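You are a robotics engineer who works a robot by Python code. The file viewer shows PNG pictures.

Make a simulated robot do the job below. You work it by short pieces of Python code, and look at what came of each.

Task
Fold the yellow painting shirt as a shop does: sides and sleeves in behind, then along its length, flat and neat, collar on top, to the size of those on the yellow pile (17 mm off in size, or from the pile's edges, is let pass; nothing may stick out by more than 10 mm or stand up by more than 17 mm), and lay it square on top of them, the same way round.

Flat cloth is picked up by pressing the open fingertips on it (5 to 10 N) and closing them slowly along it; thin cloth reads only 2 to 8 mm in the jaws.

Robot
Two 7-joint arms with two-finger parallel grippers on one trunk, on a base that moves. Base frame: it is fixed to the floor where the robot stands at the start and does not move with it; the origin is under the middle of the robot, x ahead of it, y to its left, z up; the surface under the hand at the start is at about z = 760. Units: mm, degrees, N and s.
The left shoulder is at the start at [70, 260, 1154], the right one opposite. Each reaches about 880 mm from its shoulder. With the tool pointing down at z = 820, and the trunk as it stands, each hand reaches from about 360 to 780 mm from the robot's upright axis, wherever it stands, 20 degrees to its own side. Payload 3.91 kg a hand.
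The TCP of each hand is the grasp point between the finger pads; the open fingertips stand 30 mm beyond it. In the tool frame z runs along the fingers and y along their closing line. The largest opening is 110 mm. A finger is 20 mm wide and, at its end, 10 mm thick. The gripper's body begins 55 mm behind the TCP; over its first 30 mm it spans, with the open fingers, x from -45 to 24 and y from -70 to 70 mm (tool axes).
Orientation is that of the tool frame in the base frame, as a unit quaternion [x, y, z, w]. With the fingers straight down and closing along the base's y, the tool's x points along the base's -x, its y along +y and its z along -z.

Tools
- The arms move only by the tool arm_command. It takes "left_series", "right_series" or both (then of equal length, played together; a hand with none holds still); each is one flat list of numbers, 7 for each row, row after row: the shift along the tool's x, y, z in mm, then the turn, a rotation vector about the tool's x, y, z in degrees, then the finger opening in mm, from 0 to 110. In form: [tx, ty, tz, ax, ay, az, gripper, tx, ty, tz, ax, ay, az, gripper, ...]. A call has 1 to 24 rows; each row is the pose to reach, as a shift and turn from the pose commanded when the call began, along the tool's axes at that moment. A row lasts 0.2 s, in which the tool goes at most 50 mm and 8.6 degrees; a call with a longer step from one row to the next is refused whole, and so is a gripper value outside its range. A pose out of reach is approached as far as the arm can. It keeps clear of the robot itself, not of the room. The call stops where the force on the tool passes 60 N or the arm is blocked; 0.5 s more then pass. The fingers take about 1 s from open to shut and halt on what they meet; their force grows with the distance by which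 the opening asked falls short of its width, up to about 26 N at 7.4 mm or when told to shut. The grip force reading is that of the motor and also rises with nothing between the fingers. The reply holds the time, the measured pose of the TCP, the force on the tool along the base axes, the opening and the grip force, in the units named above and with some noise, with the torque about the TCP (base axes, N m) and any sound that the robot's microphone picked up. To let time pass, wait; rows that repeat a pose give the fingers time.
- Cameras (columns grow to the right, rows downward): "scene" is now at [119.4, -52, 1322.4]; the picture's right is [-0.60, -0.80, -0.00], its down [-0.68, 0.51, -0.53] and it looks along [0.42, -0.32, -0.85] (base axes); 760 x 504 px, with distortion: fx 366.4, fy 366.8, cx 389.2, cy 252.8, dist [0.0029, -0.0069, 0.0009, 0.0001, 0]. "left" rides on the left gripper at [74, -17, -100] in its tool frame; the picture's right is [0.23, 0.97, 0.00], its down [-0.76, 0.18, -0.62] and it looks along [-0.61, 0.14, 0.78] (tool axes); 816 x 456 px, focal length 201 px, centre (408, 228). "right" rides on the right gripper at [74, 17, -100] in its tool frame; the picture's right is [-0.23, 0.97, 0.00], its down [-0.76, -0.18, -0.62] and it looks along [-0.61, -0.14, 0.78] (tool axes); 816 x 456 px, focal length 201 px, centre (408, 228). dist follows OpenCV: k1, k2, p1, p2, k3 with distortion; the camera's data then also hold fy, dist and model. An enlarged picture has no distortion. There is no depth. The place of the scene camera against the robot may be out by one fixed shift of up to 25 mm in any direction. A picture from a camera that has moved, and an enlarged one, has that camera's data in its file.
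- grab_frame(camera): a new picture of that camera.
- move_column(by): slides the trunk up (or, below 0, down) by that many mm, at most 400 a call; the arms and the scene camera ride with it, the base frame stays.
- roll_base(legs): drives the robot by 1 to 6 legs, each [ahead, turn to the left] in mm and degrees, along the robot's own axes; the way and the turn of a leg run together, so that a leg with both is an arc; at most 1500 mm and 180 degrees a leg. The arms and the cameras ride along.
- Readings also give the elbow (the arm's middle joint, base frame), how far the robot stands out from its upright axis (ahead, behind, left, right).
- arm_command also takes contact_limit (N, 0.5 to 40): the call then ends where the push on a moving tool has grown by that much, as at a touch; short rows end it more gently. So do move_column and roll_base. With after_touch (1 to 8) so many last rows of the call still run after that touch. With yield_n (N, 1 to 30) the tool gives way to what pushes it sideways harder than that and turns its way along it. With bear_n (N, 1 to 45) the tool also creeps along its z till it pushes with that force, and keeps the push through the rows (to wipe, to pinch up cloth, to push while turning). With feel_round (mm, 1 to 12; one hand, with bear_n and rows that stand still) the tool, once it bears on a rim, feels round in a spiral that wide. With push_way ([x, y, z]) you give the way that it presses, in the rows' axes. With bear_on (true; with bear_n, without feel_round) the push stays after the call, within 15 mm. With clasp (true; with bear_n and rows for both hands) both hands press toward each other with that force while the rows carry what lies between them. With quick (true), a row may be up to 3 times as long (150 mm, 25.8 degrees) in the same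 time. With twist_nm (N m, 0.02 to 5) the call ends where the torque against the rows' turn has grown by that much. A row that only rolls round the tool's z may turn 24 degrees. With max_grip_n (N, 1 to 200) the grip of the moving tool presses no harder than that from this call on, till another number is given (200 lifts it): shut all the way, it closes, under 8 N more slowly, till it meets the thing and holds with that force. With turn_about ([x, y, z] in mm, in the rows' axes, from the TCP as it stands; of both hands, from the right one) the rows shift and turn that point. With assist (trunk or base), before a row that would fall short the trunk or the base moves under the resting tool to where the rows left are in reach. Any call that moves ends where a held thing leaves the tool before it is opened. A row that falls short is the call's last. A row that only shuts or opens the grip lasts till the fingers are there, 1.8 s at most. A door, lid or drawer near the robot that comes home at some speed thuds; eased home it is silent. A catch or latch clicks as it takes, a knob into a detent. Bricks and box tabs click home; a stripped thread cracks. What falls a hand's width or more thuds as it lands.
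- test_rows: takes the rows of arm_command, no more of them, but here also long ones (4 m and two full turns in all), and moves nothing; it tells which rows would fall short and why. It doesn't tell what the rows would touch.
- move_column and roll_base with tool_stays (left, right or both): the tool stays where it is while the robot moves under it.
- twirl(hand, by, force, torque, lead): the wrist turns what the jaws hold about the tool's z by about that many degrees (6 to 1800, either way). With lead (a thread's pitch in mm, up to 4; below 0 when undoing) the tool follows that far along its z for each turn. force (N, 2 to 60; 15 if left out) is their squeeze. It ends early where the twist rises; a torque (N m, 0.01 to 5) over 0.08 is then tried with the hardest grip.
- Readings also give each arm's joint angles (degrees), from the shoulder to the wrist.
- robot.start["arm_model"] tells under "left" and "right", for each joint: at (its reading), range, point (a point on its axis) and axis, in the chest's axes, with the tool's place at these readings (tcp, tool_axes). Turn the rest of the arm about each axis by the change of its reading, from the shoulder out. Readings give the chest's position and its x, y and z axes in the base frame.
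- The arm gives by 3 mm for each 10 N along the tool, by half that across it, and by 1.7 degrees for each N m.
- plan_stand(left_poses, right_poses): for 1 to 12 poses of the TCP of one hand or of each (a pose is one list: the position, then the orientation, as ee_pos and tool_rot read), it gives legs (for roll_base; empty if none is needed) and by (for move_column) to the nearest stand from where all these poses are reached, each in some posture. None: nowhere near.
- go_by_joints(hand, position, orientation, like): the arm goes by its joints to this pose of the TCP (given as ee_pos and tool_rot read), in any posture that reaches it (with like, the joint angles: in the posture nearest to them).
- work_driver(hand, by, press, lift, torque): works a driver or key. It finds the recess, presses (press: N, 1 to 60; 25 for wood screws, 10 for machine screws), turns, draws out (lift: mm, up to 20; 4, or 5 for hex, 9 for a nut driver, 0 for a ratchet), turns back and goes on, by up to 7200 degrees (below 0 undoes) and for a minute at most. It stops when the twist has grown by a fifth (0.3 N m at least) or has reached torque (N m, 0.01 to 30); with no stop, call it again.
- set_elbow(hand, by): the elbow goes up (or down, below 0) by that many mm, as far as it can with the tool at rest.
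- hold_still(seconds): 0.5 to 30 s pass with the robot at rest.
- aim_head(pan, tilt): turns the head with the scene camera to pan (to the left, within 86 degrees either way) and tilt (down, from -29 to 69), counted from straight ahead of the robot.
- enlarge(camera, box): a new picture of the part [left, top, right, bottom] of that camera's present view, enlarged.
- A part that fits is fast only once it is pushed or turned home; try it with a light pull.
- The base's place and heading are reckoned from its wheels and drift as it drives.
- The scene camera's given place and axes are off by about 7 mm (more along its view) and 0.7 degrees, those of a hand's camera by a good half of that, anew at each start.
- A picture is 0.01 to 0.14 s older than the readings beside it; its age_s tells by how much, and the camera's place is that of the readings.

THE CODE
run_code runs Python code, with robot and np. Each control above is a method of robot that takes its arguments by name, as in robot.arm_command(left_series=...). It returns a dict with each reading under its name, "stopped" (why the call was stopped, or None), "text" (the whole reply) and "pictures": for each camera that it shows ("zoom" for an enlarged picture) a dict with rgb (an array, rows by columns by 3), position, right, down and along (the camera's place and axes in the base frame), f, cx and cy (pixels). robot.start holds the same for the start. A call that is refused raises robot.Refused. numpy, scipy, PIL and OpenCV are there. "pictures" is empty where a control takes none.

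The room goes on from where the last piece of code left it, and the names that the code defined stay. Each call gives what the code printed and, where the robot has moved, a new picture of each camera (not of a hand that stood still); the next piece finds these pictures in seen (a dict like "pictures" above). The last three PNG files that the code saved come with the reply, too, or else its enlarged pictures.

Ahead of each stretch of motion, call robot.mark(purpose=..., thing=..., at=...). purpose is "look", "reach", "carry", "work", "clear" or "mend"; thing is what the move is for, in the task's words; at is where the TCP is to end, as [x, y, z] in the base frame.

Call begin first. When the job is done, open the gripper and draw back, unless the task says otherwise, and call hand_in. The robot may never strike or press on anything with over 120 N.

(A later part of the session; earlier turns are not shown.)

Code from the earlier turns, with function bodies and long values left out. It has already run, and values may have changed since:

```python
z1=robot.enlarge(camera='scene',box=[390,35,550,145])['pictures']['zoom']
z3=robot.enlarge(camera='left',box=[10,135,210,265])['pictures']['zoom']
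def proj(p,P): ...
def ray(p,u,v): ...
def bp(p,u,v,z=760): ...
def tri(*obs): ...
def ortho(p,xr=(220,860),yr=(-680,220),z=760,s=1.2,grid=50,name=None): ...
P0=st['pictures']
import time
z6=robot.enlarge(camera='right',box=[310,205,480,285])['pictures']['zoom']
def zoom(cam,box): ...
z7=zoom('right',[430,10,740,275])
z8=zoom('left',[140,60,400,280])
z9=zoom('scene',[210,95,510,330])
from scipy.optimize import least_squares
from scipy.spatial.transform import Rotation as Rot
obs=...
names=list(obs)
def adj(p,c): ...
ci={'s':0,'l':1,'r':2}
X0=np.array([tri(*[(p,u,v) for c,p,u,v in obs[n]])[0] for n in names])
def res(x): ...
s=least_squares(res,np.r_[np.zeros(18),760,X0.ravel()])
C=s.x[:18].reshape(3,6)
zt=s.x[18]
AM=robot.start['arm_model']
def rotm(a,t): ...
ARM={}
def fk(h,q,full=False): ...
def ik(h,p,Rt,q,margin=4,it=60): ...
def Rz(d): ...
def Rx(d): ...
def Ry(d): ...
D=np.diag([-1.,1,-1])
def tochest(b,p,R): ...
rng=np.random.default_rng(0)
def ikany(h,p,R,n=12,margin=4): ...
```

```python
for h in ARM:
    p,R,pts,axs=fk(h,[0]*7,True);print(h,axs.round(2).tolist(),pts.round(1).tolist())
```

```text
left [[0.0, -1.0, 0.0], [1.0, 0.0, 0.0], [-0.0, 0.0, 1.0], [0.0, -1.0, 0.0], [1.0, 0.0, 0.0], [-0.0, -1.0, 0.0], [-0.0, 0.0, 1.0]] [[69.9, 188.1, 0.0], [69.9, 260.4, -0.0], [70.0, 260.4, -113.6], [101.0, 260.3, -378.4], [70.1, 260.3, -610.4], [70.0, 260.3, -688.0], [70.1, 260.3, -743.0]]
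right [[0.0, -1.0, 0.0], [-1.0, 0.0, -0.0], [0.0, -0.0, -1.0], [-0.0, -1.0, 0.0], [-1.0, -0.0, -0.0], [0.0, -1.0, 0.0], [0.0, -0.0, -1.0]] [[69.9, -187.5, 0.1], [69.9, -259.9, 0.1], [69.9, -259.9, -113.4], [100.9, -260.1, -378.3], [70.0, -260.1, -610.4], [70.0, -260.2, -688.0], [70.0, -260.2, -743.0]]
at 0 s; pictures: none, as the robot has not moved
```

```python
def ikall(h,p,R,step=6):
    sg=1 if h=='left' else -1
    S=np.array([70,260.2*sg,0]); R0=R@D.T      # rotation of last link from zero posture
    W=p-190*R[:,2]
    q7=np.radians(np.arange(-171,172,step)); q6=np.radians(np.linspace(-115,115,93))
    R6=R0@Rot.from_rotvec(np.outer(-q7*sg,[0,0,1])).as_matrix()
    def calc(R5):
        P5=W+77.6*R5[...,:,2]; v=S-P5; d2=(v*v).sum(-1)
        l1=np.hypot(31,378.4); l2=np.hypot(31,232); a1=np.arctan2(31,378.4); a2=np.arctan2(31,232)
        c=(d2-l1*l1-l2*l2)/(2*l1*l2); ok=np.abs(c)<=1
        q4=np.arccos(np.clip(c,-1,1))+a1+a2
        ux=31+(-31*np.cos(q4)+378.4*np.sin(q4)); uz=232+(31*np.sin(q4)+378.4*np.cos(q4))
        return v,q4,ux,uz,(v*R5[...,:,0]).sum(-1)-ux,ok
    M6=Rot.from_rotvec(np.outer(q6,[0,1,0])).as_matrix()
    R5=R6[:,None]@M6[None]
    v,q4,ux,uz,f,ok=calc(R5)
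    i,j=np.nonzero((f[:,:-1]*f[:,1:]<0)&ok[:,:-1]&ok[:,1:])
    if len(i)==0: return np.zeros((0,7)),np.zeros((0,3))
    t=f[i,j]/(f[i,j]-f[i,j+1]); Q6=q6[j]+t*(q6[1]-q6[0]); Q7=q7[i]
    R5=R6[i]@Rot.from_rotvec(np.outer(Q6,[0,1,0])).as_matrix()
    v,Q4,ux,uz,f,ok=calc(R5)
    vl=np.einsum('nij,ni->nj',R5,v); a5=np.arctan2(vl[:,1],vl[:,2])
    R4=R5@Rot.from_rotvec(np.outer(-a5,[1,0,0])).as_matrix(); Q5=a5*sg
    R3=R4@Rot.from_rotvec(np.outer(Q4,[0,1,0])).as_matrix()
    e=Rot.from_matrix(R3).as_euler('YXZ'); out=[];el=[]
    E=S+R3@np.array([31,0,-378.4])
    for e1,e2,e3 in ((e[:,0],e[:,1],e[:,2]),(e[:,0]+np.pi,np.pi-e[:,1],e[:,2]+np.pi)):
        Q=np.degrees(np.stack([-e1,e2*sg,e3*sg,Q4,Q5,Q6,Q7],1)); Q=(Q+180)%360-180
        out.append(Q);el.append(E)
    Q=np.concatenate(out);E=np.concatenate(el);r=ARM[h]['rng']
    k=((Q>=r[:,0])&(Q<=r[:,1])).all(1)
    return Q[k],E[k]
for h in ARM:
    a=ARM[h];Q,E=ikall(h,a['tcp'],a['R']);print(h,len(Q),max(np.linalg.norm(fk(h,q)[0]-a['tcp']) for q in Q),Q[np.argmin(np.abs(Q-a['q0']).sum(1))].round())
def marg(h,Q):
    r=ARM[h]['rng'].copy(); r[3,0]=15; return np.minimum(Q-r[:,0],r[:,1]-Q).min(1)
def best(h,b,p,R):
    Q,E=ikall(h,*tochest(b,p,R))
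    k=E[:,2]+b[3]>860
    return marg(h,Q[k]).max() if k.any() else -1
for zc in (1254,1154,1054,954):
    print(zc,[(d,int(best('left',(0,0,0,zc),(70+d,260,790),D))) for d in range(280,720,40)])
t=time.time();best('left',(0,0,0,1154),(500,260,790),D);print(time.time()-t)
```

```text
left 2 0.2831610303751221 [ 127.   -1.  -85.  121.  -72.   33. -141.]
right 4 0.5079251233144573 [-21. 113.  26. 119. -83.  20. 129.]
1254 [(280, 1), (320, 7), (360, 13), (400, 19), (440, 23), (480, 22), (520, 23), (560, 24), (600, 25), (640, -1), (680, -1)]
1154 [(280, -1), (320, -1), (360, 1), (400, 7), (440, 13), (480, 19), (520, 22), (560, 20), (600, 20), (640, 19), (680, -1)]
1054 [(280, -1), (320, -1), (360, -1), (400, 1), (440, 7), (480, 13), (520, 14), (560, 16), (600, 16), (640, 9), (680, 11)]
954 [(280, -1), (320, -1), (360, -1), (400, 1), (440, 7), (480, 12), (520, 11), (560, 14), (600, 10), (640, -1), (680, 8)]
0.0007450580596923828
at 0 s; pictures: none, as the robot has not moved
```

```python
import itertools
def ori(yaw=0,tilt=0,lean=0):
    # tilt: about the closing axis (+ = fingers point away from camera side); lean: about tool x
    return Rz(yaw)@Ry(-tilt)@Rx(lean)@D
def pathm(h,b,pts,R):
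    m=99
    for p in pts:
        tip=np.array(p,float); m=min(m,best(h,b,tip-30*R[:,2],R))
        if m<0:break
    return m
S1s=[(672,-28,761),(672,-177,865),(672,-350,765)]; S1h=[(362,-122,761),(362,-270,765)]
S2s=[(676,-511,761),(676,-362,865),(676,-190,765)]; S2h=[(364,-422,761),(364,-275,765)]
def role(h,b,pts,tilts=(0,15,-15,25,-25)):
    r=[(pathm(h,b,pts,ori(y,t))-abs(t)*0.2,y,t) for y in(0,180) for t in tilts]
    return max(r)
def stage(b,s,hm):
    a=(role('left',b,s),role('right',b,hm)); c=(role('right',b,s),role('left',b,hm))
    return ('Ls',a) if min(a[0][0],a[1][0])>min(c[0][0],c[1][0]) else ('Rs',c)
out=[]
t=time.time()
for b in itertools.product((-80,-30,20,70),(-270,),(0,),(1100,1154,1200,1250,1300)):
    r1=stage(b,S1s,S1h); r2=stage(b,S2s,S2h)
    print(b,r1[0],[np.round(x).tolist() for x in r1[1]],r2[0],[np.round(x).tolist() for x in r2[1]])
print(time.time()-t)
```

```text
(-80, -270, 0, 1100) Rs [[-1.0, 180.0, 0.0], [16.0, 180.0, 15.0]] Rs [[-1.0, 180.0, 0.0], [-1.0, 180.0, 0.0]]
(-80, -270, 0, 1154) Rs [[-1.0, 180.0, 0.0], [17.0, 180.0, 0.0]] Rs [[-1.0, 180.0, 0.0], [2.0, 180.0, -25.0]]
(-80, -270, 0, 1200) Rs [[-1.0, 180.0, 0.0], [17.0, 180.0, 0.0]] Rs [[-1.0, 180.0, 0.0], [4.0, 180.0, -25.0]]
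(-80, -270, 0, 1250) Rs [[-1.0, 180.0, 0.0], [17.0, 180.0, 0.0]] Rs [[-1.0, 180.0, 0.0], [5.0, 180.0, -25.0]]
(-80, -270, 0, 1300) Rs [[-1.0, 180.0, 0.0], [23.0, 180.0, -25.0]] Rs [[-1.0, 180.0, 0.0], [4.0, 180.0, -25.0]]
(-30, -270, 0, 1100) Rs [[-1.0, 180.0, 0.0], [15.0, 180.0, 15.0]] Rs [[-0.0, 180.0, -25.0], [-1.0, 180.0, 0.0]]
(-30, -270, 0, 1154) Rs [[-1.0, 180.0, 0.0], [12.0, 180.0, 15.0]] Rs [[-1.0, 0.0, 25.0], [-1.0, 180.0, 0.0]]
(-30, -270, 0, 1200) Rs [[-1.0, 180.0, 0.0], [17.0, 180.0, 15.0]] Rs [[-1.0, 180.0, 0.0], [4.0, 180.0, -15.0]]
(-30, -270, 0, 1250) Rs [[-1.0, 180.0, 0.0], [16.0, 180.0, 15.0]] Rs [[-1.0, 180.0, 0.0], [6.0, 180.0, -25.0]]
(-30, -270, 0, 1300) Rs [[-1.0, 180.0, 0.0], [19.0, 180.0, -25.0]] Rs [[-1.0, 180.0, 0.0], [6.0, 180.0, -25.0]]
(20, -270, 0, 1100) Rs [[-1.0, 180.0, 0.0], [4.0, 180.0, 25.0]] Rs [[3.0, 180.0, -25.0], [-1.0, 180.0, 0.0]]
(20, -270, 0, 1154) Rs [[-1.0, 180.0, 0.0], [14.0, 180.0, 25.0]] Rs [[3.0, 180.0, -25.0], [-1.0, 180.0, 0.0]]
(20, -270, 0, 1200) Ls [[4.0, 180.0, -25.0], [1.0, 180.0, -15.0]] Rs [[4.0, 0.0, 25.0], [-0.0, 180.0, -15.0]]
(20, -270, 0, 1250) Ls [[3.0, 180.0, -25.0], [6.0, 180.0, -25.0]] Rs [[2.0, 180.0, -25.0], [6.0, 180.0, -25.0]]
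(20, -270, 0, 1300) Rs [[-1.0, 180.0, 0.0], [15.0, 180.0, 0.0]] Rs [[-1.0, 180.0, 0.0], [7.0, 180.0, -25.0]]
(70, -270, 0, 1100) Rs [[-1.0, 180.0, 0.0], [11.0, 180.0, 25.0]] Rs [[4.0, 180.0, -25.0], [-1.0, 180.0, 0.0]]
(70, -270, 0, 1154) Rs [[-1.0, 180.0, 0.0], [13.0, 180.0, 25.0]] Rs [[5.0, 180.0, -25.0], [-1.0, 180.0, 0.0]]
(70, -270, 0, 1200) Rs [[-1.0, 180.0, 0.0], [8.0, 180.0, 25.0]] Rs [[6.0, 180.0, -25.0], [-1.0, 180.0, 0.0]]
(70, -270, 0, 1250) Ls [[7.0, 180.0, -25.0], [5.0, 180.0, 0.0]] Rs [[7.0, 180.0, -25.0], [5.0, 0.0, 0.0]]
(70, -270, 0, 1300) Ls [[6.0, 180.0, -25.0], [9.0, 0.0, 15.0]] Rs [[6.0, 180.0, -25.0], [8.0, 180.0, -15.0]]
1.9560291767120361
at 0 s; pictures: none, as the robot has not moved
```

```python
def role(h,b,pts,tilts=(0,15,-15)):
    r=[(pathm(h,b,pts,ori(y,t))-abs(t)*0.3,y,t) for y in(0,180) for t in tilts]
    return max(r)
t=time.time();R1=[]
for b in itertools.product((0,50,100),range(-400,201,75),range(-60,31,15),(1170,1250,1330)):
    r1=stage(b,S1s,S1h); R1.append((min(r1[1][0][0],r1[1][1][0]),b,r1))
R1.sort(key=lambda x:-x[0])
for m,b,r1 in R1[:40]: print(round(m),b,r1[0],[np.round(x).tolist() for x in r1[1]])
print(time.time()-t)
```

```text
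17 (100, -25, -45, 1330) Ls [[20.0, 180.0, 0.0], [17.0, 180.0, -15.0]]
15 (100, -100, -30, 1330) Ls [[15.0, 180.0, -15.0], [18.0, 180.0, -15.0]]
13 (100, -250, 30, 1330) Rs [[19.0, 180.0, -15.0], [13.0, 180.0, -15.0]]
12 (100, 50, -60, 1330) Ls [[21.0, 180.0, 0.0], [12.0, 0.0, 15.0]]
11 (100, -100, -45, 1330) Ls [[25.0, 180.0, 0.0], [11.0, 180.0, -15.0]]
11 (50, -25, -45, 1330) Ls [[19.0, 180.0, -15.0], [11.0, 180.0, -15.0]]
11 (50, -100, -30, 1330) Ls [[11.0, 180.0, -15.0], [13.0, 0.0, 15.0]]
11 (100, 125, -60, 1250) Ls [[15.0, 180.0, 0.0], [11.0, 0.0, 15.0]]
11 (100, 50, -60, 1250) Ls [[15.0, 180.0, 0.0], [11.0, 0.0, 15.0]]
10 (100, -25, -45, 1250) Ls [[14.0, 180.0, 15.0], [10.0, 180.0, -15.0]]
10 (100, -25, -60, 1330) Ls [[26.0, 180.0, 0.0], [10.0, 180.0, -15.0]]
10 (50, -25, -45, 1250) Ls [[22.0, 180.0, 0.0], [10.0, 0.0, 15.0]]
9 (50, -100, -30, 1250) Ls [[14.0, 180.0, 0.0], [9.0, 0.0, 15.0]]
9 (100, -100, -45, 1250) Ls [[17.0, 180.0, 0.0], [9.0, 0.0, 15.0]]
9 (100, 50, -45, 1250) Ls [[9.0, 180.0, 0.0], [11.0, 0.0, 15.0]]
9 (100, -175, 15, 1330) Rs [[12.0, 180.0, -15.0], [9.0, 180.0, -15.0]]
8 (100, -25, -60, 1250) Ls [[17.0, 180.0, 15.0], [8.0, 0.0, 15.0]]
8 (100, -175, -30, 1330) Ls [[19.0, 180.0, 0.0], [8.0, 180.0, -15.0]]
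8 (50, -250, 30, 1330) Rs [[17.0, 180.0, -15.0], [8.0, 180.0, -15.0]]
8 (50, -325, 30, 1250) Rs [[8.0, 180.0, -15.0], [9.0, 180.0, -15.0]]
7 (100, -100, -30, 1250) Ls [[16.0, 180.0, 0.0], [7.0, 180.0, -15.0]]
7 (100, -175, -15, 1330) Ls [[7.0, 0.0, 15.0], [15.0, 180.0, -15.0]]
7 (100, -175, -30, 1250) Ls [[16.0, 180.0, 0.0], [7.0, 180.0, -15.0]]
7 (50, -250, 30, 1250) Rs [[18.0, 180.0, 0.0], [7.0, 180.0, -15.0]]
7 (50, 125, -60, 1250) Ls [[8.0, 180.0, -15.0], [7.0, 0.0, 15.0]]
7 (100, -250, 30, 1250) Rs [[21.0, 180.0, 0.0], [7.0, 180.0, -15.0]]
7 (0, -100, -30, 1250) Ls [[14.0, 180.0, -15.0], [7.0, 180.0, -15.0]]
7 (100, -325, 30, 1250) Rs [[9.0, 180.0, -15.0], [7.0, 0.0, 15.0]]
6 (50, -175, -15, 1250) Ls [[7.0, 180.0, -15.0], [6.0, 180.0, -15.0]]
6 (50, -175, 15, 1330) Rs [[7.0, 0.0, 15.0], [6.0, 180.0, -15.0]]
6 (100, 125, -60, 1170) Ls [[13.0, 180.0, 0.0], [6.0, 0.0, 15.0]]
6 (50, 50, -60, 1330) Ls [[18.0, 180.0, -15.0], [6.0, 180.0, -15.0]]
5 (100, -100, -60, 1330) Ls [[23.0, 180.0, 0.0], [5.0, 0.0, 15.0]]
5 (50, 50, -45, 1250) Ls [[5.0, 180.0, -15.0], [12.0, 0.0, 15.0]]
5 (50, -175, 15, 1250) Rs [[11.0, 180.0, -15.0], [5.0, 180.0, -15.0]]
5 (50, -100, -45, 1330) Ls [[20.0, 180.0, 0.0], [5.0, 180.0, -15.0]]
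5 (100, -25, -30, 1250) Ls [[5.0, 180.0, -15.0], [8.0, 180.0, -15.0]]
4 (100, -175, 15, 1250) Rs [[12.0, 180.0, -15.0], [4.0, 0.0, 15.0]]
4 (50, 125, -60, 1170) Ls [[16.0, 180.0, 0.0], [4.0, 0.0, 15.0]]
4 (100, -100, 0, 1250) Rs [[6.0, 180.0, -15.0], [4.0, 180.0, 0.0]]
18.95019769668579
at 0 s; pictures: none, as the robot has not moved
```

```python
def table(h,b,pts,yaws=(0,45,90,135,180,-135,-90,-45),tilts=(0,15,-15)):
    return {(y,t):int(m) for y in yaws for t in tilts if (m:=pathm(h,b,pts,ori(y,t)))>3}
for b in [(80,-270,0,1260),(80,-270,0,1320),(120,-270,0,1320),(120,-270,0,1370),(80,-270,-20,1300),(80,-270,20,1300)]:
    print('\n',b)
    for nm,pts in dict(S1s=S1s,S1h=S1h).items():
        for h in('left','right'): print(nm,h,table(h,b,pts))
```

```text
(80, -270, 0, 1260)
S1s left {(0, 15): 7, (90, -15): 6, (135, -15): 12, (180, -15): 7, (-90, 15): 6, (-45, 15): 12}
S1s right {}
S1h left {(0, 0): 7, (0, 15): 7, (45, -15): 20, (90, 0): 7, (90, -15): 14, (135, 15): 6, (180, 0): 7, (180, 15): 9, (180, -15): 7, (-135, 15): 20, (-90, 0): 7, (-90, 15): 14, (-45, -15): 6}
S1h right {(0, 0): 6, (0, 15): 7, (45, 0): 6, (45, 15): 15, (90, 0): 6, (90, 15): 9, (135, 0): 6, (135, 15): 7, (180, 0): 6, (180, -15): 7, (-135, 0): 6, (-135, -15): 13, (-90, 0): 6, (-90, -15): 9, (-45, 0): 6, (-45, -15): 7}

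 (80, -270, 0, 1320)
S1s left {(0, 15): 5, (135, -15): 8, (180, -15): 5, (-45, 15): 8}
S1s right {}
S1h left {(0, 0): 12, (0, 15): 18, (45, 0): 15, (45, 15): 7, (45, -15): 19, (90, 0): 12, (90, -15): 26, (135, 0): 15, (135, 15): 9, (135, -15): 23, (180, 0): 12, (180, 15): 16, (180, -15): 18, (-135, 0): 15, (-135, 15): 25, (-135, -15): 7, (-90, 0): 12, (-90, 15): 26, (-45, 0): 15, (-45, 15): 23, (-45, -15): 9}
S1h right {(0, 0): 6, (0, 15): 12, (45, 0): 6, (45, 15): 16, (90, 0): 6, (90, 15): 13, (135, 0): 6, (135, 15): 8, (135, -15): 5, (180, 0): 6, (180, -15): 12, (-135, 0): 6, (-135, -15): 16, (-90, 0): 6, (-90, -15): 13, (-45, 0): 6, (-45, 15): 5, (-45, -15): 8}

 (120, -270, 0, 1320)
S1s left {(0, 15): 9, (90, -15): 7, (135, -15): 14, (180, -15): 9, (-90, 15): 8, (-45, 15): 14}
S1s right {}
S1h left {(0, 0): 11, (0, 15): 16, (45, 0): 10, (45, 15): 5, (45, -15): 25, (90, 0): 11, (90, -15): 22, (135, 0): 10, (135, 15): 8, (135, -15): 19, (180, 0): 11, (180, 15): 15, (180, -15): 16, (-135, 0): 10, (-135, 15): 25, (-135, -15): 5, (-90, 0): 11, (-90, 15): 22, (-45, 0): 10, (-45, 15): 19, (-45, -15): 8}
S1h right {(0, 0): 8, (0, 15): 12, (45, 0): 8, (45, 15): 17, (90, 0): 8, (90, 15): 13, (135, 0): 8, (135, 15): 8, (135, -15): 5, (180, 0): 8, (180, -15): 12, (-135, 0): 8, (-135, -15): 17, (-90, 0): 8, (-90, -15): 13, (-45, 0): 8, (-45, 15): 5, (-45, -15): 8}

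 (120, -270, 0, 1370)
S1s left {(0, 15): 6, (90, -15): 3, (135, -15): 10, (180, -15): 6, (-90, 15): 3, (-45, 15): 10}
S1s right {}
S1h left {(0, 0): 20, (0, 15): 25, (0, -15): 9, (45, 0): 20, (45, 15): 14, (45, -15): 18, (90, 0): 20, (90, 15): 8, (90, -15): 32, (135, 0): 19, (135, 15): 7, (135, -15): 29, (180, 0): 20, (180, 15): 17, (180, -15): 25, (-135, 0): 20, (-135, 15): 27, (-135, -15): 14, (-90, 0): 20, (-90, 15): 32, (-90, -15): 8, (-45, 0): 20, (-45, 15): 29, (-45, -15): 7}
S1h right {(0, 0): 8, (0, 15): 12, (45, 0): 8, (45, 15): 18, (90, 0): 8, (90, 15): 16, (135, 0): 8, (135, 15): 10, (135, -15): 5, (180, 0): 8, (180, -15): 12, (-135, 0): 8, (-135, -15): 18, (-90, 0): 8, (-90, -15): 16, (-45, 0): 8, (-45, 15): 5, (-45, -15): 9}

 (80, -270, -20, 1300)
S1s left {(0, 0): 7, (0, 15): 7, (0, -15): 13, (45, 0): 18, (45, 15): 11, (45, -15): 14, (90, 0): 19, (90, 15): 13, (90, -15): 33, (135, 0): 22, (135, 15): 12, (135, -15): 26, (180, 0): 19, (180, 15): 16, (180, -15): 24, (-135, 0): 22, (-135, 15): 25, (-135, -15): 11, (-90, 0): 19, (-90, 15): 33, (-90, -15): 13, (-45, 0): 22, (-45, 15): 26, (-45, -15): 12}
S1s right {}
S1h left {(0, 0): 11, (45, 0): 13, (45, -15): 17, (90, 0): 11, (90, -15): 14, (135, 0): 7, (180, 0): 11, (180, 15): 7, (-135, 0): 13, (-135, 15): 17, (-90, 0): 11, (-90, 15): 14, (-45, 0): 7}
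S1h right {(45, 15): 5, (-135, -15): 5}

 (80, -270, 20, 1300)
S1s left {}
S1s right {(0, 15): 5, (45, 15): 11, (90, 15): 7, (180, -15): 5, (-135, -15): 11, (-90, -15): 7}
S1h left {(0, 0): 8, (0, 15): 18, (45, 0): 9, (45, 15): 8, (45, -15): 12, (90, 0): 9, (90, -15): 16, (135, 0): 8, (135, -15): 20, (180, 0): 9, (180, -15): 18, (-135, 0): 9, (-135, 15): 12, (-135, -15): 8, (-90, 0): 9, (-90, 15): 16, (-45, 0): 9, (-45, 15): 20}
S1h right {(0, 0): 11, (0, 15): 11, (0, -15): 13, (45, 0): 7, (45, 15): 20, (90, 0): 11, (90, 15): 20, (135, 0): 9, (135, 15): 24, (180, 0): 11, (180, 15): 17, (180, -15): 11, (-135, 0): 9, (-135, 15): 7, (-135, -15): 20, (-90, 0): 11, (-90, -15): 20, (-45, 0): 9, (-45, -15): 24}
at 0 s; pictures: none, as the robot has not moved
```

```python
def show(h,b,tip,R,n=5):
    Q,E=ikall(h,*tochest(b,np.array(tip,float)-30*R[:,2],R),step=3)
    if not len(Q): print('  none');return
    m=marg(h,Q); o=np.argsort(-m); ch=[]
    for i in o:
        if all(np.abs(Q[i]-Q[j]).max()>35 for j in ch): ch.append(i)
        if len(ch)>=n:break
    for i in ch: print('  ',int(m[i]),Q[i].round().astype(int).tolist(),(Rz(b[2])@E[i]+[b[0],b[1],b[3]]).round())
b=(120,-270,0,1300)
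for nm,h,tip,R in [('Ls0','left',S1s[0],ori()),('Ls1','left',S1s[1],ori(0,8)),('Ls2','left',(672,-305,770),ori(0,0)),('Ls2','left',(672,-305,770),ori(0,15)),('Ls3','left',S1s[2],ori(0,15)),
   ('Rh0','right',S1h[0],ori()),('Rh1','right',S1h[1],ori()),('Rh0f','right',S1h[0],ori(180)),('Rh1f','right',S1h[1],ori(180)),
   ('L3','left',(760,-195,765),ori(-90)),('L3','left',(760,-195,765),ori(90)),('L3 lean','left',(760,-195,765),Ry(-15)@ori(-90))]:
    print(nm);show(h,b,tip,R)
```

```text
Ls0
   29 [75, 22, -117, 70, -55, -2, 141] [ 536.  105. 1194.]
   15 [22, -1, -2, 77, -1, -99, 3] [362. -16. 961.]
   15 [24, 1, -13, 74, 36, -100, -24] [373. -13. 967.]
   15 [24, -2, 9, 74, -38, -100, 30] [374. -20. 968.]
   12 [30, 0, -19, 65, 72, -100, -54] [403. -23. 986.]
Ls1
   10 [81, 11, -105, 83, -70, -15, 162] [ 561.   33. 1233.]
   5 [25, -6, -22, 91, 2, -109, 21] [374. -63. 972.]
   4 [24, -14, -5, 89, -35, -111, 42] [ 370. -102.  979.]
   3 [30, -1, -38, 89, 38, -111, 0] [399. -33. 984.]
Ls2
   8 [49, -15, -34, 32, -61, -71, 93] [ 479. -124. 1082.]
   6 [36, -17, -23, 49, -29, -89, 57] [ 425. -132. 1028.]
   3 [33, -19, -27, 52, 9, -90, 24] [ 406. -148. 1020.]
   3 [61, -18, -69, 18, -69, -35, 114] [ 502. -154. 1139.]
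   3 [71, -20, -123, 32, -61, 11, 150] [ 513. -163. 1172.]
Ls2
   16 [53, -6, -72, 54, -66, -53, 129] [ 493.  -81. 1083.]
   15 [37, -8, -44, 60, -50, -77, 93] [ 433.  -83. 1018.]
   13 [69, -10, -109, 57, -60, -23, 156] [ 529. -102. 1157.]
   13 [29, -10, -40, 67, -16, -84, 57] [391. -93. 989.]
   9 [26, -13, -42, 67, 19, -83, 24] [ 372. -116.  984.]
Ls3
   10 [43, -13, -53, 49, -48, -69, 99] [ 453. -119. 1049.]
   8 [33, -14, -44, 57, -17, -79, 63] [ 408. -124. 1011.]
   7 [59, -15, -87, 41, -61, -39, 135] [ 497. -139. 1118.]
   4 [29, -19, -43, 57, 19, -79, 27] [ 381. -152. 1004.]
   2 [71, -21, -123, 45, -55, -10, 162] [ 510. -167. 1171.]
Rh0
   8 [8, -14, -72, 86, 16, -103, 57] [ 251. -408.  946.]
   6 [13, -16, -84, 82, 52, -105, 33] [ 275. -396.  955.]
   6 [4, -16, -59, 86, -21, -103, 81] [ 233. -398.  946.]
   1 [3, -22, -46, 81, -57, -105, 105] [ 227. -370.  958.]
Rh1
   12 [66, -11, -123, 107, -71, -31, -150] [ 517. -433. 1134.]
   7 [-2, 3, -56, 111, -1, -108, 57] [ 192. -523.  920.]
   5 [10, 7, -78, 110, 37, -109, 42] [ 263. -547.  928.]
   5 [-11, -7, -35, 110, -39, -109, 72] [ 144. -464.  929.]
Rh0f
   8 [8, -14, -72, 86, 16, -103, -123] [ 251. -408.  946.]
   6 [13, -16, -84, 82, 52, -105, -147] [ 275. -396.  955.]
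   6 [4, -16, -59, 86, -21, -103, -99] [ 233. -398.  946.]
   1 [3, -22, -46, 81, -57, -105, -75] [ 227. -370.  958.]
Rh1f
   12 [66, -11, -123, 107, -71, -31, 30] [ 517. -433. 1134.]
   7 [-2, 3, -56, 111, -1, -108, -123] [ 192. -523.  920.]
   5 [10, 7, -78, 110, 37, -109, -138] [ 263. -547.  928.]
   5 [-11, -7, -35, 110, -39, -109, -108] [ 144. -464.  929.]
L3
   12 [49, -10, -15, 29, -22, -78, -51] [ 489.  -86. 1078.]
   7 [46, -16, -10, 31, 16, -79, -87] [ 474. -117. 1072.]
L3
   12 [49, -10, -15, 29, -22, -78, 129] [ 489.  -86. 1078.]
   7 [46, -16, -10, 31, 16, -79, 93] [ 474. -117. 1072.]
L3 lean
   24 [57, 2, -67, 43, -58, -43, 18] [ 513.  -26. 1101.]
   22 [69, 0, -105, 45, -54, -16, 45] [ 539.  -41. 1155.]
   22 [42, -1, -34, 51, -42, -69, -18] [ 463.  -34. 1037.]
   16 [34, -6, -24, 57, -11, -77, -54] [ 425.  -62. 1006.]
   10 [33, -13, -19, 56, 23, -75, -90] [ 412. -104. 1007.]
at 0 s; pictures: none, as the robot has not moved
```

```python
def best(h,b,p,R):
    Q,E=ikall(h,*tochest(b,p,R),step=4)
    if not len(Q): return -1
    k=(E[:,2]+b[3]>870)&(np.hypot(E[:,0],E[:,1])>230)
    return marg(h,Q[k]).max() if k.any() else -1
def role2(h,b,pts):
    r=[]
    for y in (0,180):
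        m=pathm(h,b,pts[:1],ori(y))
        if m>0:
            for p in pts[1:]:
                m=min(m,max(pathm(h,b,[p],ori(y,t))-abs(t)*0.2 for t in (0,15,-15)))
                if m<0:break
        r.append((m,y))
    return max(r)
t=time.time();RR=[]
for b in itertools.product((30,70,110),range(-340,-39,50),range(-50,-9,10),(1220,1290,1360)):
    r=[role2('left',b,S1s),role2('right',b,S1h),role2('left',b,S2s),role2('right',b,S2h)]
    RR.append((b,[int(x[0]) for x in r]))
for key in (lambda x:-min(x[1]),lambda x:-min(x[1][:2]),lambda x:-min(x[1][2:])):
    RR.sort(key=key);print(*RR[:10],sep='\n');print()
print(time.time()-t)
```

```text
((30, -340, -50, 1220), [24, -1, 19, -1])
((30, -340, -50, 1290), [20, -1, 22, -1])
((30, -340, -50, 1360), [31, -1, 25, -1])
((30, -340, -40, 1220), [23, -1, 14, -1])
((30, -340, -40, 1290), [24, -1, 19, -1])
((30, -340, -40, 1360), [33, -1, 27, -1])
((30, -340, -30, 1220), [19, -1, 19, -1])
((30, -340, -30, 1290), [23, -1, 21, -1])
((30, -340, -30, 1360), [28, -1, -1, -1])
((30, -340, -20, 1220), [16, -1, 11, 5])

((70, -140, -20, 1290), [9, 7, -1, 19])
((110, -140, -20, 1290), [10, 7, -1, 17])
((110, -90, -30, 1290), [15, 7, -1, 19])
((110, -40, -40, 1290), [20, 7, -1, 19])
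((110, -40, -30, 1290), [7, 7, -1, 21])
((70, -90, -30, 1290), [15, 6, -1, 18])
((70, -40, -40, 1360), [9, 6, -1, 26])
((110, -190, -10, 1290), [6, 6, -1, 17])
((110, -90, -30, 1360), [12, 6, -1, 26])
((110, -40, -40, 1360), [17, 6, -1, 28])

((110, -240, -40, 1360), [23, -1, 20, 17])
((110, -190, -40, 1290), [21, -1, 17, 17])
((110, -140, -50, 1290), [22, -1, 21, 16])
((110, -290, -30, 1360), [28, -1, 15, 15])
((110, -190, -50, 1360), [28, -1, 25, 15])
((110, -240, -40, 1290), [18, -1, 22, 13])
((110, -290, -30, 1290), [15, -1, 19, 12])
((110, -240, -30, 1290), [24, -1, 12, 14])
((70, -290, -30, 1290), [23, -1, 17, 11])
((70, -240, -40, 1290), [17, -1, 21, 11])

10.157998323440552
at 0 s; pictures: none, as the robot has not moved
```

```python
S=robot.start
def pose(h,r=None):
    r=r or S
    return np.array(r[h+'_ee_pos'],float),Rot.from_quat(r[h+'_tool_rot']).as_matrix()
def rows(h,wps,ref=None):
    p0,R0=ref or pose(h); out=[]
    for p,R,g in wps:
        out+=list(R0.T@(np.array(p,float)-p0))+list(np.degrees(Rot.from_matrix(R0.T@R).as_rotvec()))+[g]
    return [round(float(x),2) for x in out]
def tcp(tip,R): return np.array(tip,float)-30*R[:,2]
def asnow(b,p,R):
    pc,Rc=tochest(b,p,R); hd=S['robot x, y, heading'][2]
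    return Rz(hd)@pc+S['chest position'],Rz(hd)@Rc
def testat(b,L,Rr):
    kw={}
    if L: kw['left_series']=rows('left',[(*asnow(b,tcp(t,R),R),40) for t,R in L])
    if Rr: kw['right_series']=rows('right',[(*asnow(b,tcp(t,R),R),40) for t,R in Rr])
    return robot.test_rows(**kw)['text']
b=(110,-280,-32,1330)
for nm,h,tip,R in [('Ls0','left',S2s[0],ori()),('Ls1','left',S2s[1],ori()),('Ls2','left',S2s[2],ori()),('Rh0','right',S2h[0],ori()),('Rh1','right',S2h[1],ori())]:
    print(nm);show(h,b,tip,R,3)
L=[((676,-511,900),ori()),(S2s[0],ori()),(S2s[1],ori()),(S2s[2],ori())]
Rr=[((364,-422,900),ori()),(S2h[0],ori()),((364,-365,800),ori()),(S2h[1],ori())]
print(testat(b,L,Rr))
print(testat(b,L,None))
print(testat(b,None,Rr))
```

```text
Ls0
   19 [45, -4, -22, 34, -47, -72, 96] [ 530. -279. 1083.]
   14 [36, -8, -13, 47, -13, -83, 60] [ 483. -278. 1046.]
   9 [36, -13, -12, 45, 23, -82, 27] [ 463. -302. 1051.]
Ls1
   5 [95, 18, -141, 92, -40, 3, -165] [ 671. -206. 1338.]
   0 [20, -1, -3, 94, 0, -114, 36] [ 436. -190.  986.]
Ls2
   17 [47, 49, -77, 89, -67, -26, 153] [ 620.   21. 1150.]
   14 [6, 2, 18, 95, -1, -101, 15] [ 376. -115.  957.]
   12 [6, 8, 3, 93, 38, -102, -9] [396. -90. 961.]
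Rh0
   14 [1, -1, -52, 99, 2, -101, 18] [  72. -526.  953.]
   13 [-2, -7, -37, 98, -34, -102, 39] [  72. -490.  956.]
   13 [60, -7, -115, 93, -70, -31, 159] [ 337. -645. 1131.]
Rh1
   11 [5, -12, -74, 86, 12, -99, 30] [ 124. -470.  968.]
   9 [3, -13, -63, 85, -23, -99, 54] [ 119. -458.  969.]
   8 [9, -14, -85, 82, 51, -100, 3] [ 147. -466.  976.]
left hand would fall short: row 4 (row 4: joint 3, 7 at its end (1 is at the shoulder); short by 88.0 mm and 0.0 degrees; another posture of the arm reaches the last pose; with assist the robot looks for a place from which the rows are in reach)
right hand would fall short: row 1, 2, 3, 4 (row 1: joint 2, 4 at its end (1 is at the shoulder); short by 370.0 mm and 20.0 degrees; the last pose is in reach with the trunk moved by -550.0 mm; with assist the robot looks for a place from which the rows are in reach)
left hand would fall short: row 4 (row 4: joint 3, 7 at its end (1 is at the shoulder); short by 88.0 mm and 0.0 degrees; another posture of the arm reaches the last pose; with assist the robot looks for a place from which the rows are in reach)
right hand would fall short: row 1, 2, 3, 4 (row 1: joint 2, 4 at its end (1 is at the shoulder); short by 370.0 mm and 20.0 degrees; the last pose is in reach with the trunk moved by -550.0 mm; with assist the robot looks for a place from which the rows are in reach)
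at 0 s; pictures: scene
```

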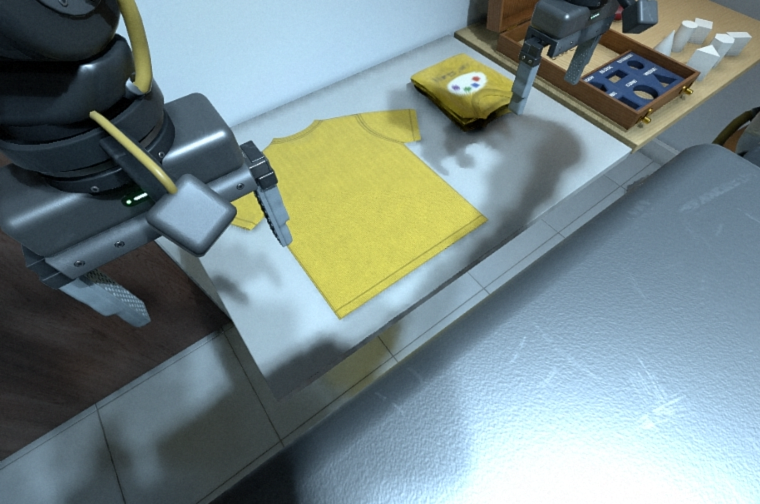

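```python
def dense(wps,dl=25,da=6):
    out=[wps[0]]
    for (p0,R0),(p1,R1) in zip(wps[:-1],wps[1:]):
        p0=np.array(p0,float);p1=np.array(p1,float);rv=Rot.from_matrix(R0.T@R1).as_rotvec()
        n=int(max(1,np.ceil(np.linalg.norm(p1-p0)/dl),np.ceil(np.degrees(np.linalg.norm(rv))/da)))
        for k in range(1,n+1): out.append((p0+(p1-p0)*k/n,R0@Rot.from_rotvec(rv*k/n).as_matrix()))
    return out
def dp(h,b,wps,lim=14,verbose=True,q0=None):
    pts=dense(wps);prev=None;hist=[]
    for k,(t,R) in enumerate(pts):
        Q,E=ikall(h,*tochest(b,tcp(t,R),R),step=2)
        if len(Q):
            ok=(E[:,2]+b[3]>870)&(np.hypot(E[:,0],E[:,1])>215);Q=Q[ok];E=E[ok]
        if not len(Q):
            if verbose:print('  no solution at',np.round(t))
            return -1,None
        m=marg(h,Q)
        if prev is None:
            val=m if q0 is None else np.where(np.abs(Q-q0).max(1)<25,m,-99); arg=None
        else:
            d=np.abs(Q[:,None]-prev[0][None]).max(2); V=np.where(d<lim,np.minimum(prev[1][None],m[:,None])-0.01*d,-99)
            arg=V.argmax(1);val=V.max(1)
        prev=(Q,val);hist.append((Q,E,arg))
        if val.max()<0:
            if verbose:print('  break at',np.round(t))
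            return -1,None
    i=val.argmax();v=val[i];path=[]
    for Q,E,arg in hist[::-1]:
        path.append((Q[i],Rz(b[2])@E[i]+[b[0],b[1],b[3]]))
        if arg is not None:i=arg[i]
    path=path[::-1]
    if verbose:
        print('  margin',round(v,1))
        for k in np.linspace(0,len(path)-1,5).astype(int): print('    ',np.round(pts[k][0]),path[k][0].round().astype(int).tolist(),path[k][1].round())
    return v,path
for b in [(110,-280,-32,1330),(110,-275,-30,1290)]:
  for y,sg in((0,1),(180,-1)):
    print(b,y,'left');dp('left',b,[((676,-511,840),ori(y,8*sg)),(S2s[0],ori(y)),(S2s[1],ori(y,12*sg)),(S2s[2],ori(y,5*sg)),((676,-190,860),ori(y,15*sg))])
    print(b,y,'right');dp('right',b,[((364,-422,840),ori(y,10*sg)),(S2h[0],ori(y)),((364,-365,800),ori(y)),(S2h[1],ori(y)),((364,-275,840),ori(y,10*sg))])
```

```text
(110, -280, -32, 1330) 0 left
  margin 7.3
     [ 676 -511  840] [40, -6, -11, 57, -66, -93, 111] [ 507. -274. 1060.]
     [ 676. -474.  787.] [28, -5, -13, 66, -11, -92, 57] [ 460. -241. 1014.]
     [ 676. -362.  865.] [16, 5, -14, 101, 0, -107, 45] [ 433. -145.  975.]
     [ 676. -233.  790.] [4, 4, 7, 101, 2, -99, 23] [ 372. -104.  956.]
     [ 676. -190.  860.] [1, 2, 16, 117, -10, -104, 25] [349. -96. 953.]
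(110, -280, -32, 1330) 0 right
  no solution at [ 364. -275.  765.]
(110, -280, -32, 1330) 180 left
  margin 12.3
     [ 676 -511  840] [80, 1, -120, 60, -60, -2, 5] [ 611. -310. 1251.]
     [ 676. -474.  787.] [74, 5, -118, 56, -57, -1, -3] [ 616. -281. 1210.]
     [ 676. -362.  865.] [88, 22, -127, 98, -57, -18, 17] [ 675. -187. 1299.]
     [ 676. -233.  790.] [80, 38, -131, 99, -44, -21, -1] [ 678.  -72. 1254.]
     [ 676. -190.  860.] [88, 47, -133, 116, -51, -34, 5] [ 678.  -20. 1299.]
(110, -280, -32, 1330) 180 right
  no solution at [ 364. -275.  765.]
(110, -275, -30, 1290) 0 left
  margin 1.2
     [ 676 -511  840] [35, -9, -22, 72, -4, -102, 57] [ 470. -261.  999.]
     [ 676. -474.  787.] [30, -7, -16, 69, -4, -98, 51] [ 458. -242.  983.]
     [ 676. -362.  865.] [20, 3, -16, 103, 0, -113, 45] [ 444. -153.  945.]
     [ 676. -233.  790.] [7, 6, 0, 105, 9, -106, 21] [389. -91. 921.]
     [ 676. -190.  860.] [4, 14, -2, 120, 15, -112, 19] [395. -37. 925.]
(110, -275, -30, 1290) 0 right
  no solution at [ 364. -365.  800.]
(110, -275, -30, 1290) 180 left
  margin 13.3
     [ 676 -511  840] [85, -2, -121, 61, -61, 2, 7] [ 606. -305. 1243.]
     [ 676. -474.  787.] [77, 4, -114, 58, -62, -1, -3] [ 617. -271. 1192.]
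     [ 676. -362.  865.] [90, 21, -120, 99, -64, -16, 17] [ 671. -168. 1273.]
     [ 676. -233.  790.] [83, 38, -126, 102, -51, -20, 1] [ 675.  -53. 1233.]
     [ 676. -190.  860.] [91, 46, -127, 119, -59, -31, 9] [ 672.   -4. 1277.]
(110, -275, -30, 1290) 180 right
  break at [ 364. -275.  765.]
at 0 s; pictures: none, as the robot has not moved
```

```python
t=time.time();RR=[]
for b in itertools.product((70,110,140),(-350,-310,-270,-230),(-35,-25,-15),(1290,1350,1400)):
    rr=[]
    for y,sg in((0,1),(180,-1)):
        rr.append(dp('right',b,[((364,-422,820),ori(y,8*sg)),(S2h[0],ori(y)),((364,-365,800),ori(y,4*sg)),((364,-282,765),ori(y,6*sg)),((364,-282,820),ori(y,10*sg))],verbose=False))
    if max(rr[0][0],rr[1][0])<5: continue
    l=dp('left',b,[((676,-511,840),ori(180,-8)),(S2s[0],ori(180)),(S2s[1],ori(180,-10)),(S2s[2],ori(180,-5)),((676,-190,860),ori(180,-15))],verbose=False)
    k=int(rr[1][0]>rr[0][0])
    RR.append((round(min(l[0],rr[k][0]),1),b,round(l[0]),round(rr[0][0]),round(rr[1][0]),rr[k][1][3][0].round().tolist()))
RR.sort(key=lambda x:-x[0]);print(*RR[:25],sep='\n');print(time.time()-t)
```

```text
(np.float64(15.7), (140, -270, -35, 1400), 16, 18, 18, [-0.0, 1.0, -51.0, 89.0, -9.0, -88.0, 25.0])
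(np.float64(13.6), (140, -270, -35, 1350), 19, 14, 14, [-1.0, 1.0, -53.0, 99.0, 1.0, -98.0, 17.0])
(np.float64(11.4), (140, -310, -35, 1400), 21, 11, 11, [4.0, -2.0, -53.0, 84.0, -45.0, -87.0, 63.0])
(np.float64(10.7), (110, -310, -25, 1350), 11, 13, 13, [-0.0, 1.0, -53.0, 98.0, 3.0, -98.0, -155.0])
(np.float64(8.9), (140, -310, -25, 1350), 9, 13, 13, [-4.0, 3.0, -51.0, 102.0, -9.0, -98.0, 35.0])
(np.float64(8.4), (140, -230, -35, 1350), 8, 14, 14, [-2.0, 2.0, -46.0, 101.0, -0.0, -98.0, 11.0])
(np.float64(6.7), (140, -350, -15, 1350), 7, 12, 12, [-4.0, 5.0, -55.0, 104.0, -3.0, -98.0, 43.0])
(np.float64(6.5), (110, -310, -35, 1400), 17, 7, 7, [15.0, -6.0, -58.0, 73.0, -67.0, -79.0, 89.0])
(np.float64(5.0), (110, -350, -25, 1400), 12, 5, 5, [12.0, -4.0, -56.0, 77.0, -67.0, -82.0, 97.0])
(-1, (70, -350, -15, 1400), -1, 11, 11, [3.0, -2.0, -44.0, 84.0, -30.0, -87.0, 59.0])
(-1, (70, -310, -25, 1400), -1, 11, 11, [6.0, -4.0, -45.0, 81.0, -29.0, -87.0, 49.0])
(-1, (70, -310, -15, 1350), -1, 13, 13, [-1.0, 1.0, -44.0, 99.0, 2.0, -98.0, 27.0])
(-1, (70, -310, -15, 1400), -1, 16, 16, [0.0, 1.0, -39.0, 88.0, -23.0, -88.0, 47.0])
(-1, (70, -270, -35, 1400), -1, 10, 10, [9.0, -6.0, -46.0, 75.0, -32.0, -85.0, 43.0])
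(-1, (70, -270, -25, 1350), -1, 14, 14, [3.0, -1.0, -47.0, 94.0, 11.0, -97.0, 11.0])
(-1, (70, -270, -25, 1400), -1, 15, 15, [4.0, -2.0, -39.0, 84.0, -27.0, -87.0, 41.0])
(-1, (70, -270, -15, 1350), -1, 13, 13, [-3.0, 2.0, -36.0, 102.0, -2.0, -98.0, 23.0])
(-1, (70, -270, -15, 1400), -1, 21, 21, [-2.0, 2.0, -34.0, 92.0, -14.0, -88.0, 33.0])
(-1, (70, -230, -35, 1350), -1, 14, 14, [5.0, -6.0, -41.0, 89.0, -9.0, -96.0, 15.0])
(-1, (70, -230, -35, 1400), -1, 14, 14, [8.0, -5.0, -41.0, 77.0, -25.0, -86.0, 31.0])
(-1, (70, -230, -25, 1350), -1, 14, 14, [1.0, -0.0, -39.0, 96.0, 5.0, -97.0, 9.0])
(-1, (70, -230, -25, 1400), -1, 19, 19, [3.0, -0.0, -33.0, 85.0, -27.0, -88.0, 35.0])
(-1, (70, -230, -15, 1290), -1, 2, 8, [76.0, 8.0, -128.0, 111.0, -56.0, -27.0, -5.0])
(-1, (70, -230, -15, 1350), -1, 13, 13, [-6.0, 1.0, -24.0, 103.0, -14.0, -98.0, -157.0])
(-1, (70, -230, -15, 1400), -1, 23, 23, [-5.0, 3.0, -30.0, 94.0, -0.0, -88.0, 15.0])
6.491848945617676
at 0 s; pictures: none, as the robot has not moved
```

```python
for b in [(135,-271,-34,1370),(135,-271,-34,1400),(140,-271,-36,1385)]:
    y,sg=0,1
    print(b,y,'left');dp('left',b,[((676,-511,840),ori(y,10*sg)),(S2s[0],ori(y)),(S2s[1],ori(y,12*sg)),(S2s[2],ori(y,5*sg)),((676,-190,860),ori(y,15*sg))])
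    print(b,y,'right');dp('right',b,[((364,-422,820),ori(y,8*sg)),(S2h[0],ori(y)),((364,-365,800),ori(y,4*sg)),((364,-282,765),ori(y,6*sg)),((364,-282,820),ori(y,10*sg))])
```

```text
(135, -271, -34, 1370) 0 left
  margin 12.5
     [ 676 -511  840] [37, -2, -23, 58, -62, -85, 117] [ 532. -255. 1085.]
     [ 676. -474.  787.] [28, -3, -14, 61, -31, -86, 79] [ 493. -228. 1050.]
     [ 676. -362.  865.] [11, 6, -16, 100, -2, -102, 51] [ 441. -127. 1006.]
     [ 676. -233.  790.] [0, 3, 8, 99, -5, -93, 31] [374. -92. 992.]
     [ 676. -190.  860.] [-5, 0, 19, 116, -21, -97, 35] [341. -87. 990.]
(135, -271, -34, 1370) 0 right
  margin 17.3
     [ 364 -422  820] [0, 6, -58, 110, 1, -97, 23] [  53. -548.  991.]
     [ 364. -422.  761.] [-1, 1, -53, 95, 2, -94, 17] [  69. -519.  991.]
     [ 364. -365.  800.] [2, 1, -65, 101, 2, -97, 29] [  82. -523.  992.]
     [ 364. -303.  774.] [5, -3, -76, 91, 5, -91, 37] [ 107. -505.  996.]
     [ 364. -282.  820.] [10, -3, -87, 98, 15, -96, 39] [ 131. -519. 1000.]
(135, -271, -34, 1400) 0 left
  margin 13.1
     [ 676 -511  840] [31, -2, -26, 61, -31, -84, 89] [ 505. -241. 1092.]
     [ 676. -474.  787.] [29, -2, -19, 53, -28, -79, 79] [ 501. -229. 1085.]
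     [ 676. -362.  865.] [13, -1, 2, 92, -58, -99, 89] [ 435. -162. 1039.]
     [ 676. -233.  790.] [3, 7, 13, 89, -56, -85, 77] [ 412.  -79. 1028.]
     [ 676. -190.  860.] [1, -5, 35, 108, -69, -95, 67] [ 360. -124. 1022.]
(135, -271, -34, 1400) 0 right
  margin 17.6
     [ 364 -422  820] [0, 7, -57, 105, -1, -92, 25] [  50. -548. 1021.]
     [ 364. -422.  761.] [0, 1, -51, 89, -8, -88, 25] [  72. -520. 1021.]
     [ 364. -365.  800.] [1, 1, -62, 95, -9, -92, 37] [  80. -520. 1022.]
     [ 364. -303.  774.] [5, -3, -74, 85, -9, -85, 49] [ 112. -508. 1026.]
     [ 364. -282.  820.] [8, -3, -79, 93, -16, -91, 61] [ 123. -514. 1028.]
(140, -271, -36, 1385) 0 left
  margin 14.6
     [ 676 -511  840] [35, 0, -24, 60, -60, -84, 117] [ 536. -252. 1091.]
     [ 676. -474.  787.] [26, -1, -14, 62, -28, -84, 77] [ 494. -227. 1057.]
     [ 676. -362.  865.] [9, 7, -15, 101, 0, -100, 51] [ 444. -121. 1018.]
     [ 676. -233.  790.] [-3, 3, 10, 98, -2, -90, 29] [ 373.  -91. 1006.]
     [ 676. -190.  860.] [-8, 0, 20, 116, -19, -94, 35] [ 340.  -79. 1006.]
(140, -271, -36, 1385) 0 right
  margin 17.5
     [ 364 -422  820] [0, 6, -58, 107, 0, -94, 23] [  49. -543. 1006.]
     [ 364. -422.  761.] [-1, 1, -52, 92, -5, -91, 21] [  68. -515. 1006.]
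     [ 364. -365.  800.] [1, 0, -64, 98, -5, -95, 33] [  77. -516. 1007.]
     [ 364. -303.  774.] [5, -3, -75, 88, -6, -88, 45] [ 106. -503. 1011.]
     [ 364. -282.  820.] [7, -3, -80, 96, -10, -93, 55] [ 117. -510. 1013.]
at 0 s; pictures: none, as the robot has not moved
```

```python
def brief(r):
    global S
    S=r
    print('t',r['t'],'stop:',r['stopped'],'base',r['robot x, y, heading'],'chest z',r['chest position'][2])
    for h in('left','right'):
        p,R=pose(h,r)
        print(' ',h,'tip',(p+30*R[:,2]).round(1),'z-ax',R[:,2].round(2),'y-ax',R[:,1].round(2),'F',r[h+'_contact_force'],'open',r[h+'_opening'],'grip',r[h+'_grip_force'],'q',np.round(r[h+'_joint angles']).astype(int).tolist())
    return r
def quat(R): return [float(x) for x in Rot.from_matrix(R).as_quat()]
B=(138,-271,-35,1385)
show('left',B,(676,-511,900),ori(0,15),3); show('right',B,(364,-422,890),ori(0,15),3)
robot.mark(purpose='reach',thing='yellow painting shirt, right sleeve and hem corner',at=[676,-511,930])
brief(robot.move_column(by=231))
```

```text
16 [28, -1, -31, 81, -2, -99, 66] [ 495. -230. 1062.]
   15 [30, 0, -43, 78, 36, -99, 39] [ 504. -237. 1070.]
   15 [86, -1, -131, 74, -55, -8, -156] [ 637. -336. 1337.]
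   14 [3, 10, -63, 121, -1, -100, 30] [  53. -574. 1009.]
   13 [19, 13, -89, 120, 38, -101, 18] [ 116. -639. 1030.]
   13 [-9, -1, -40, 120, -40, -101, 42] [  32. -483. 1008.]
t 3.3 stop: None base [-0.2, -1.7, 0.1] chest z 1384.7
  left tip [ 316.8  -15.  1283.3] z-ax [-0.  0. -1.] y-ax [-0.  1.  0.] F [-0.2, -0.4, -0.2] open 110.0 grip 0.1 q [130, -1, -89, 121, -67, 34, -141]
  right tip [ 373.4 -511.7 1210.1] z-ax [ 0.  0. -1.] y-ax [0. 1. 0.] F [0.2, -0.1, -0.1] open 110.0 grip 0.2 q [-15, 119, 12, 119, -71, 22, 130]
at 3 s; pictures: scene, right, left
```

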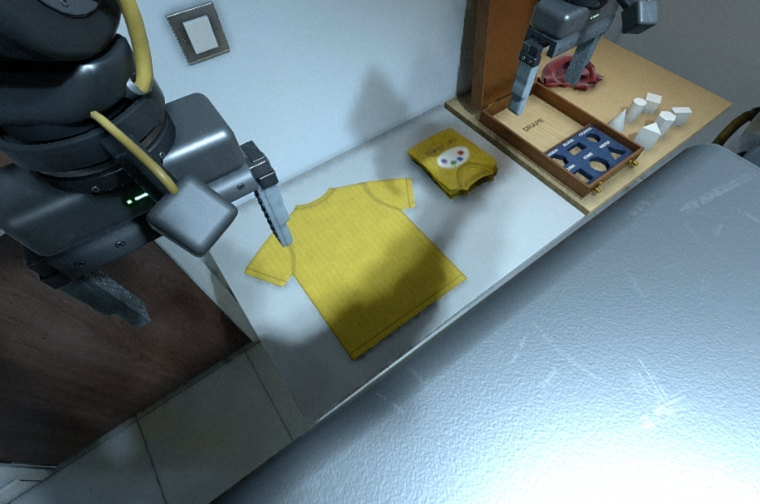

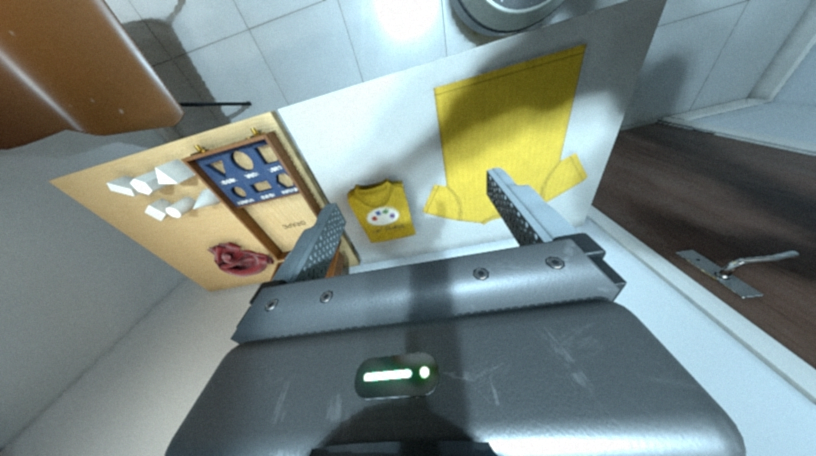

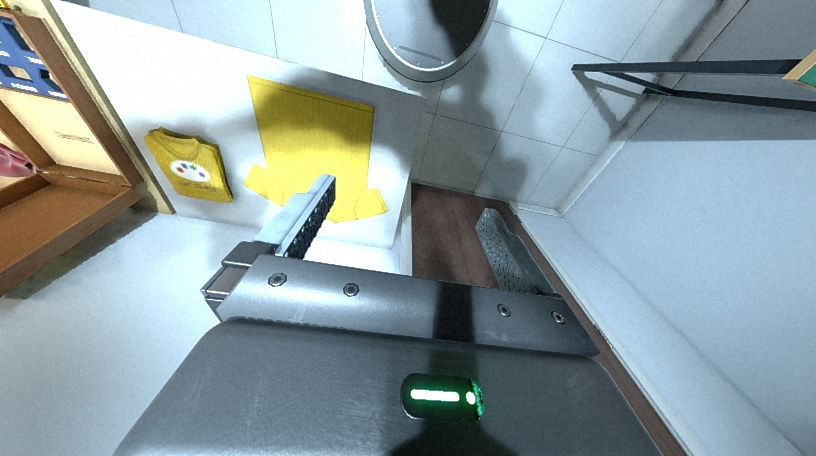

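```python
P1=dict(seen)
print(tri((P0['right'],115,133),(P1['right'],180,113)), bp(P1['right'],250,103,0))
y1=zoom('right',[300,160,460,255]); y2=zoom('scene',[385,115,520,205]); y3=zoom('left',[115,115,275,210])
```

```text
(array([  242.25551378, -1350.98843693,   488.2538084 ]), [7.8, 7.8]) [  247.36965566 -1407.31731479     0.        ]
at 3 s; pictures: 019_zoom.png, 020_zoom.png, 021_zoom.png
```

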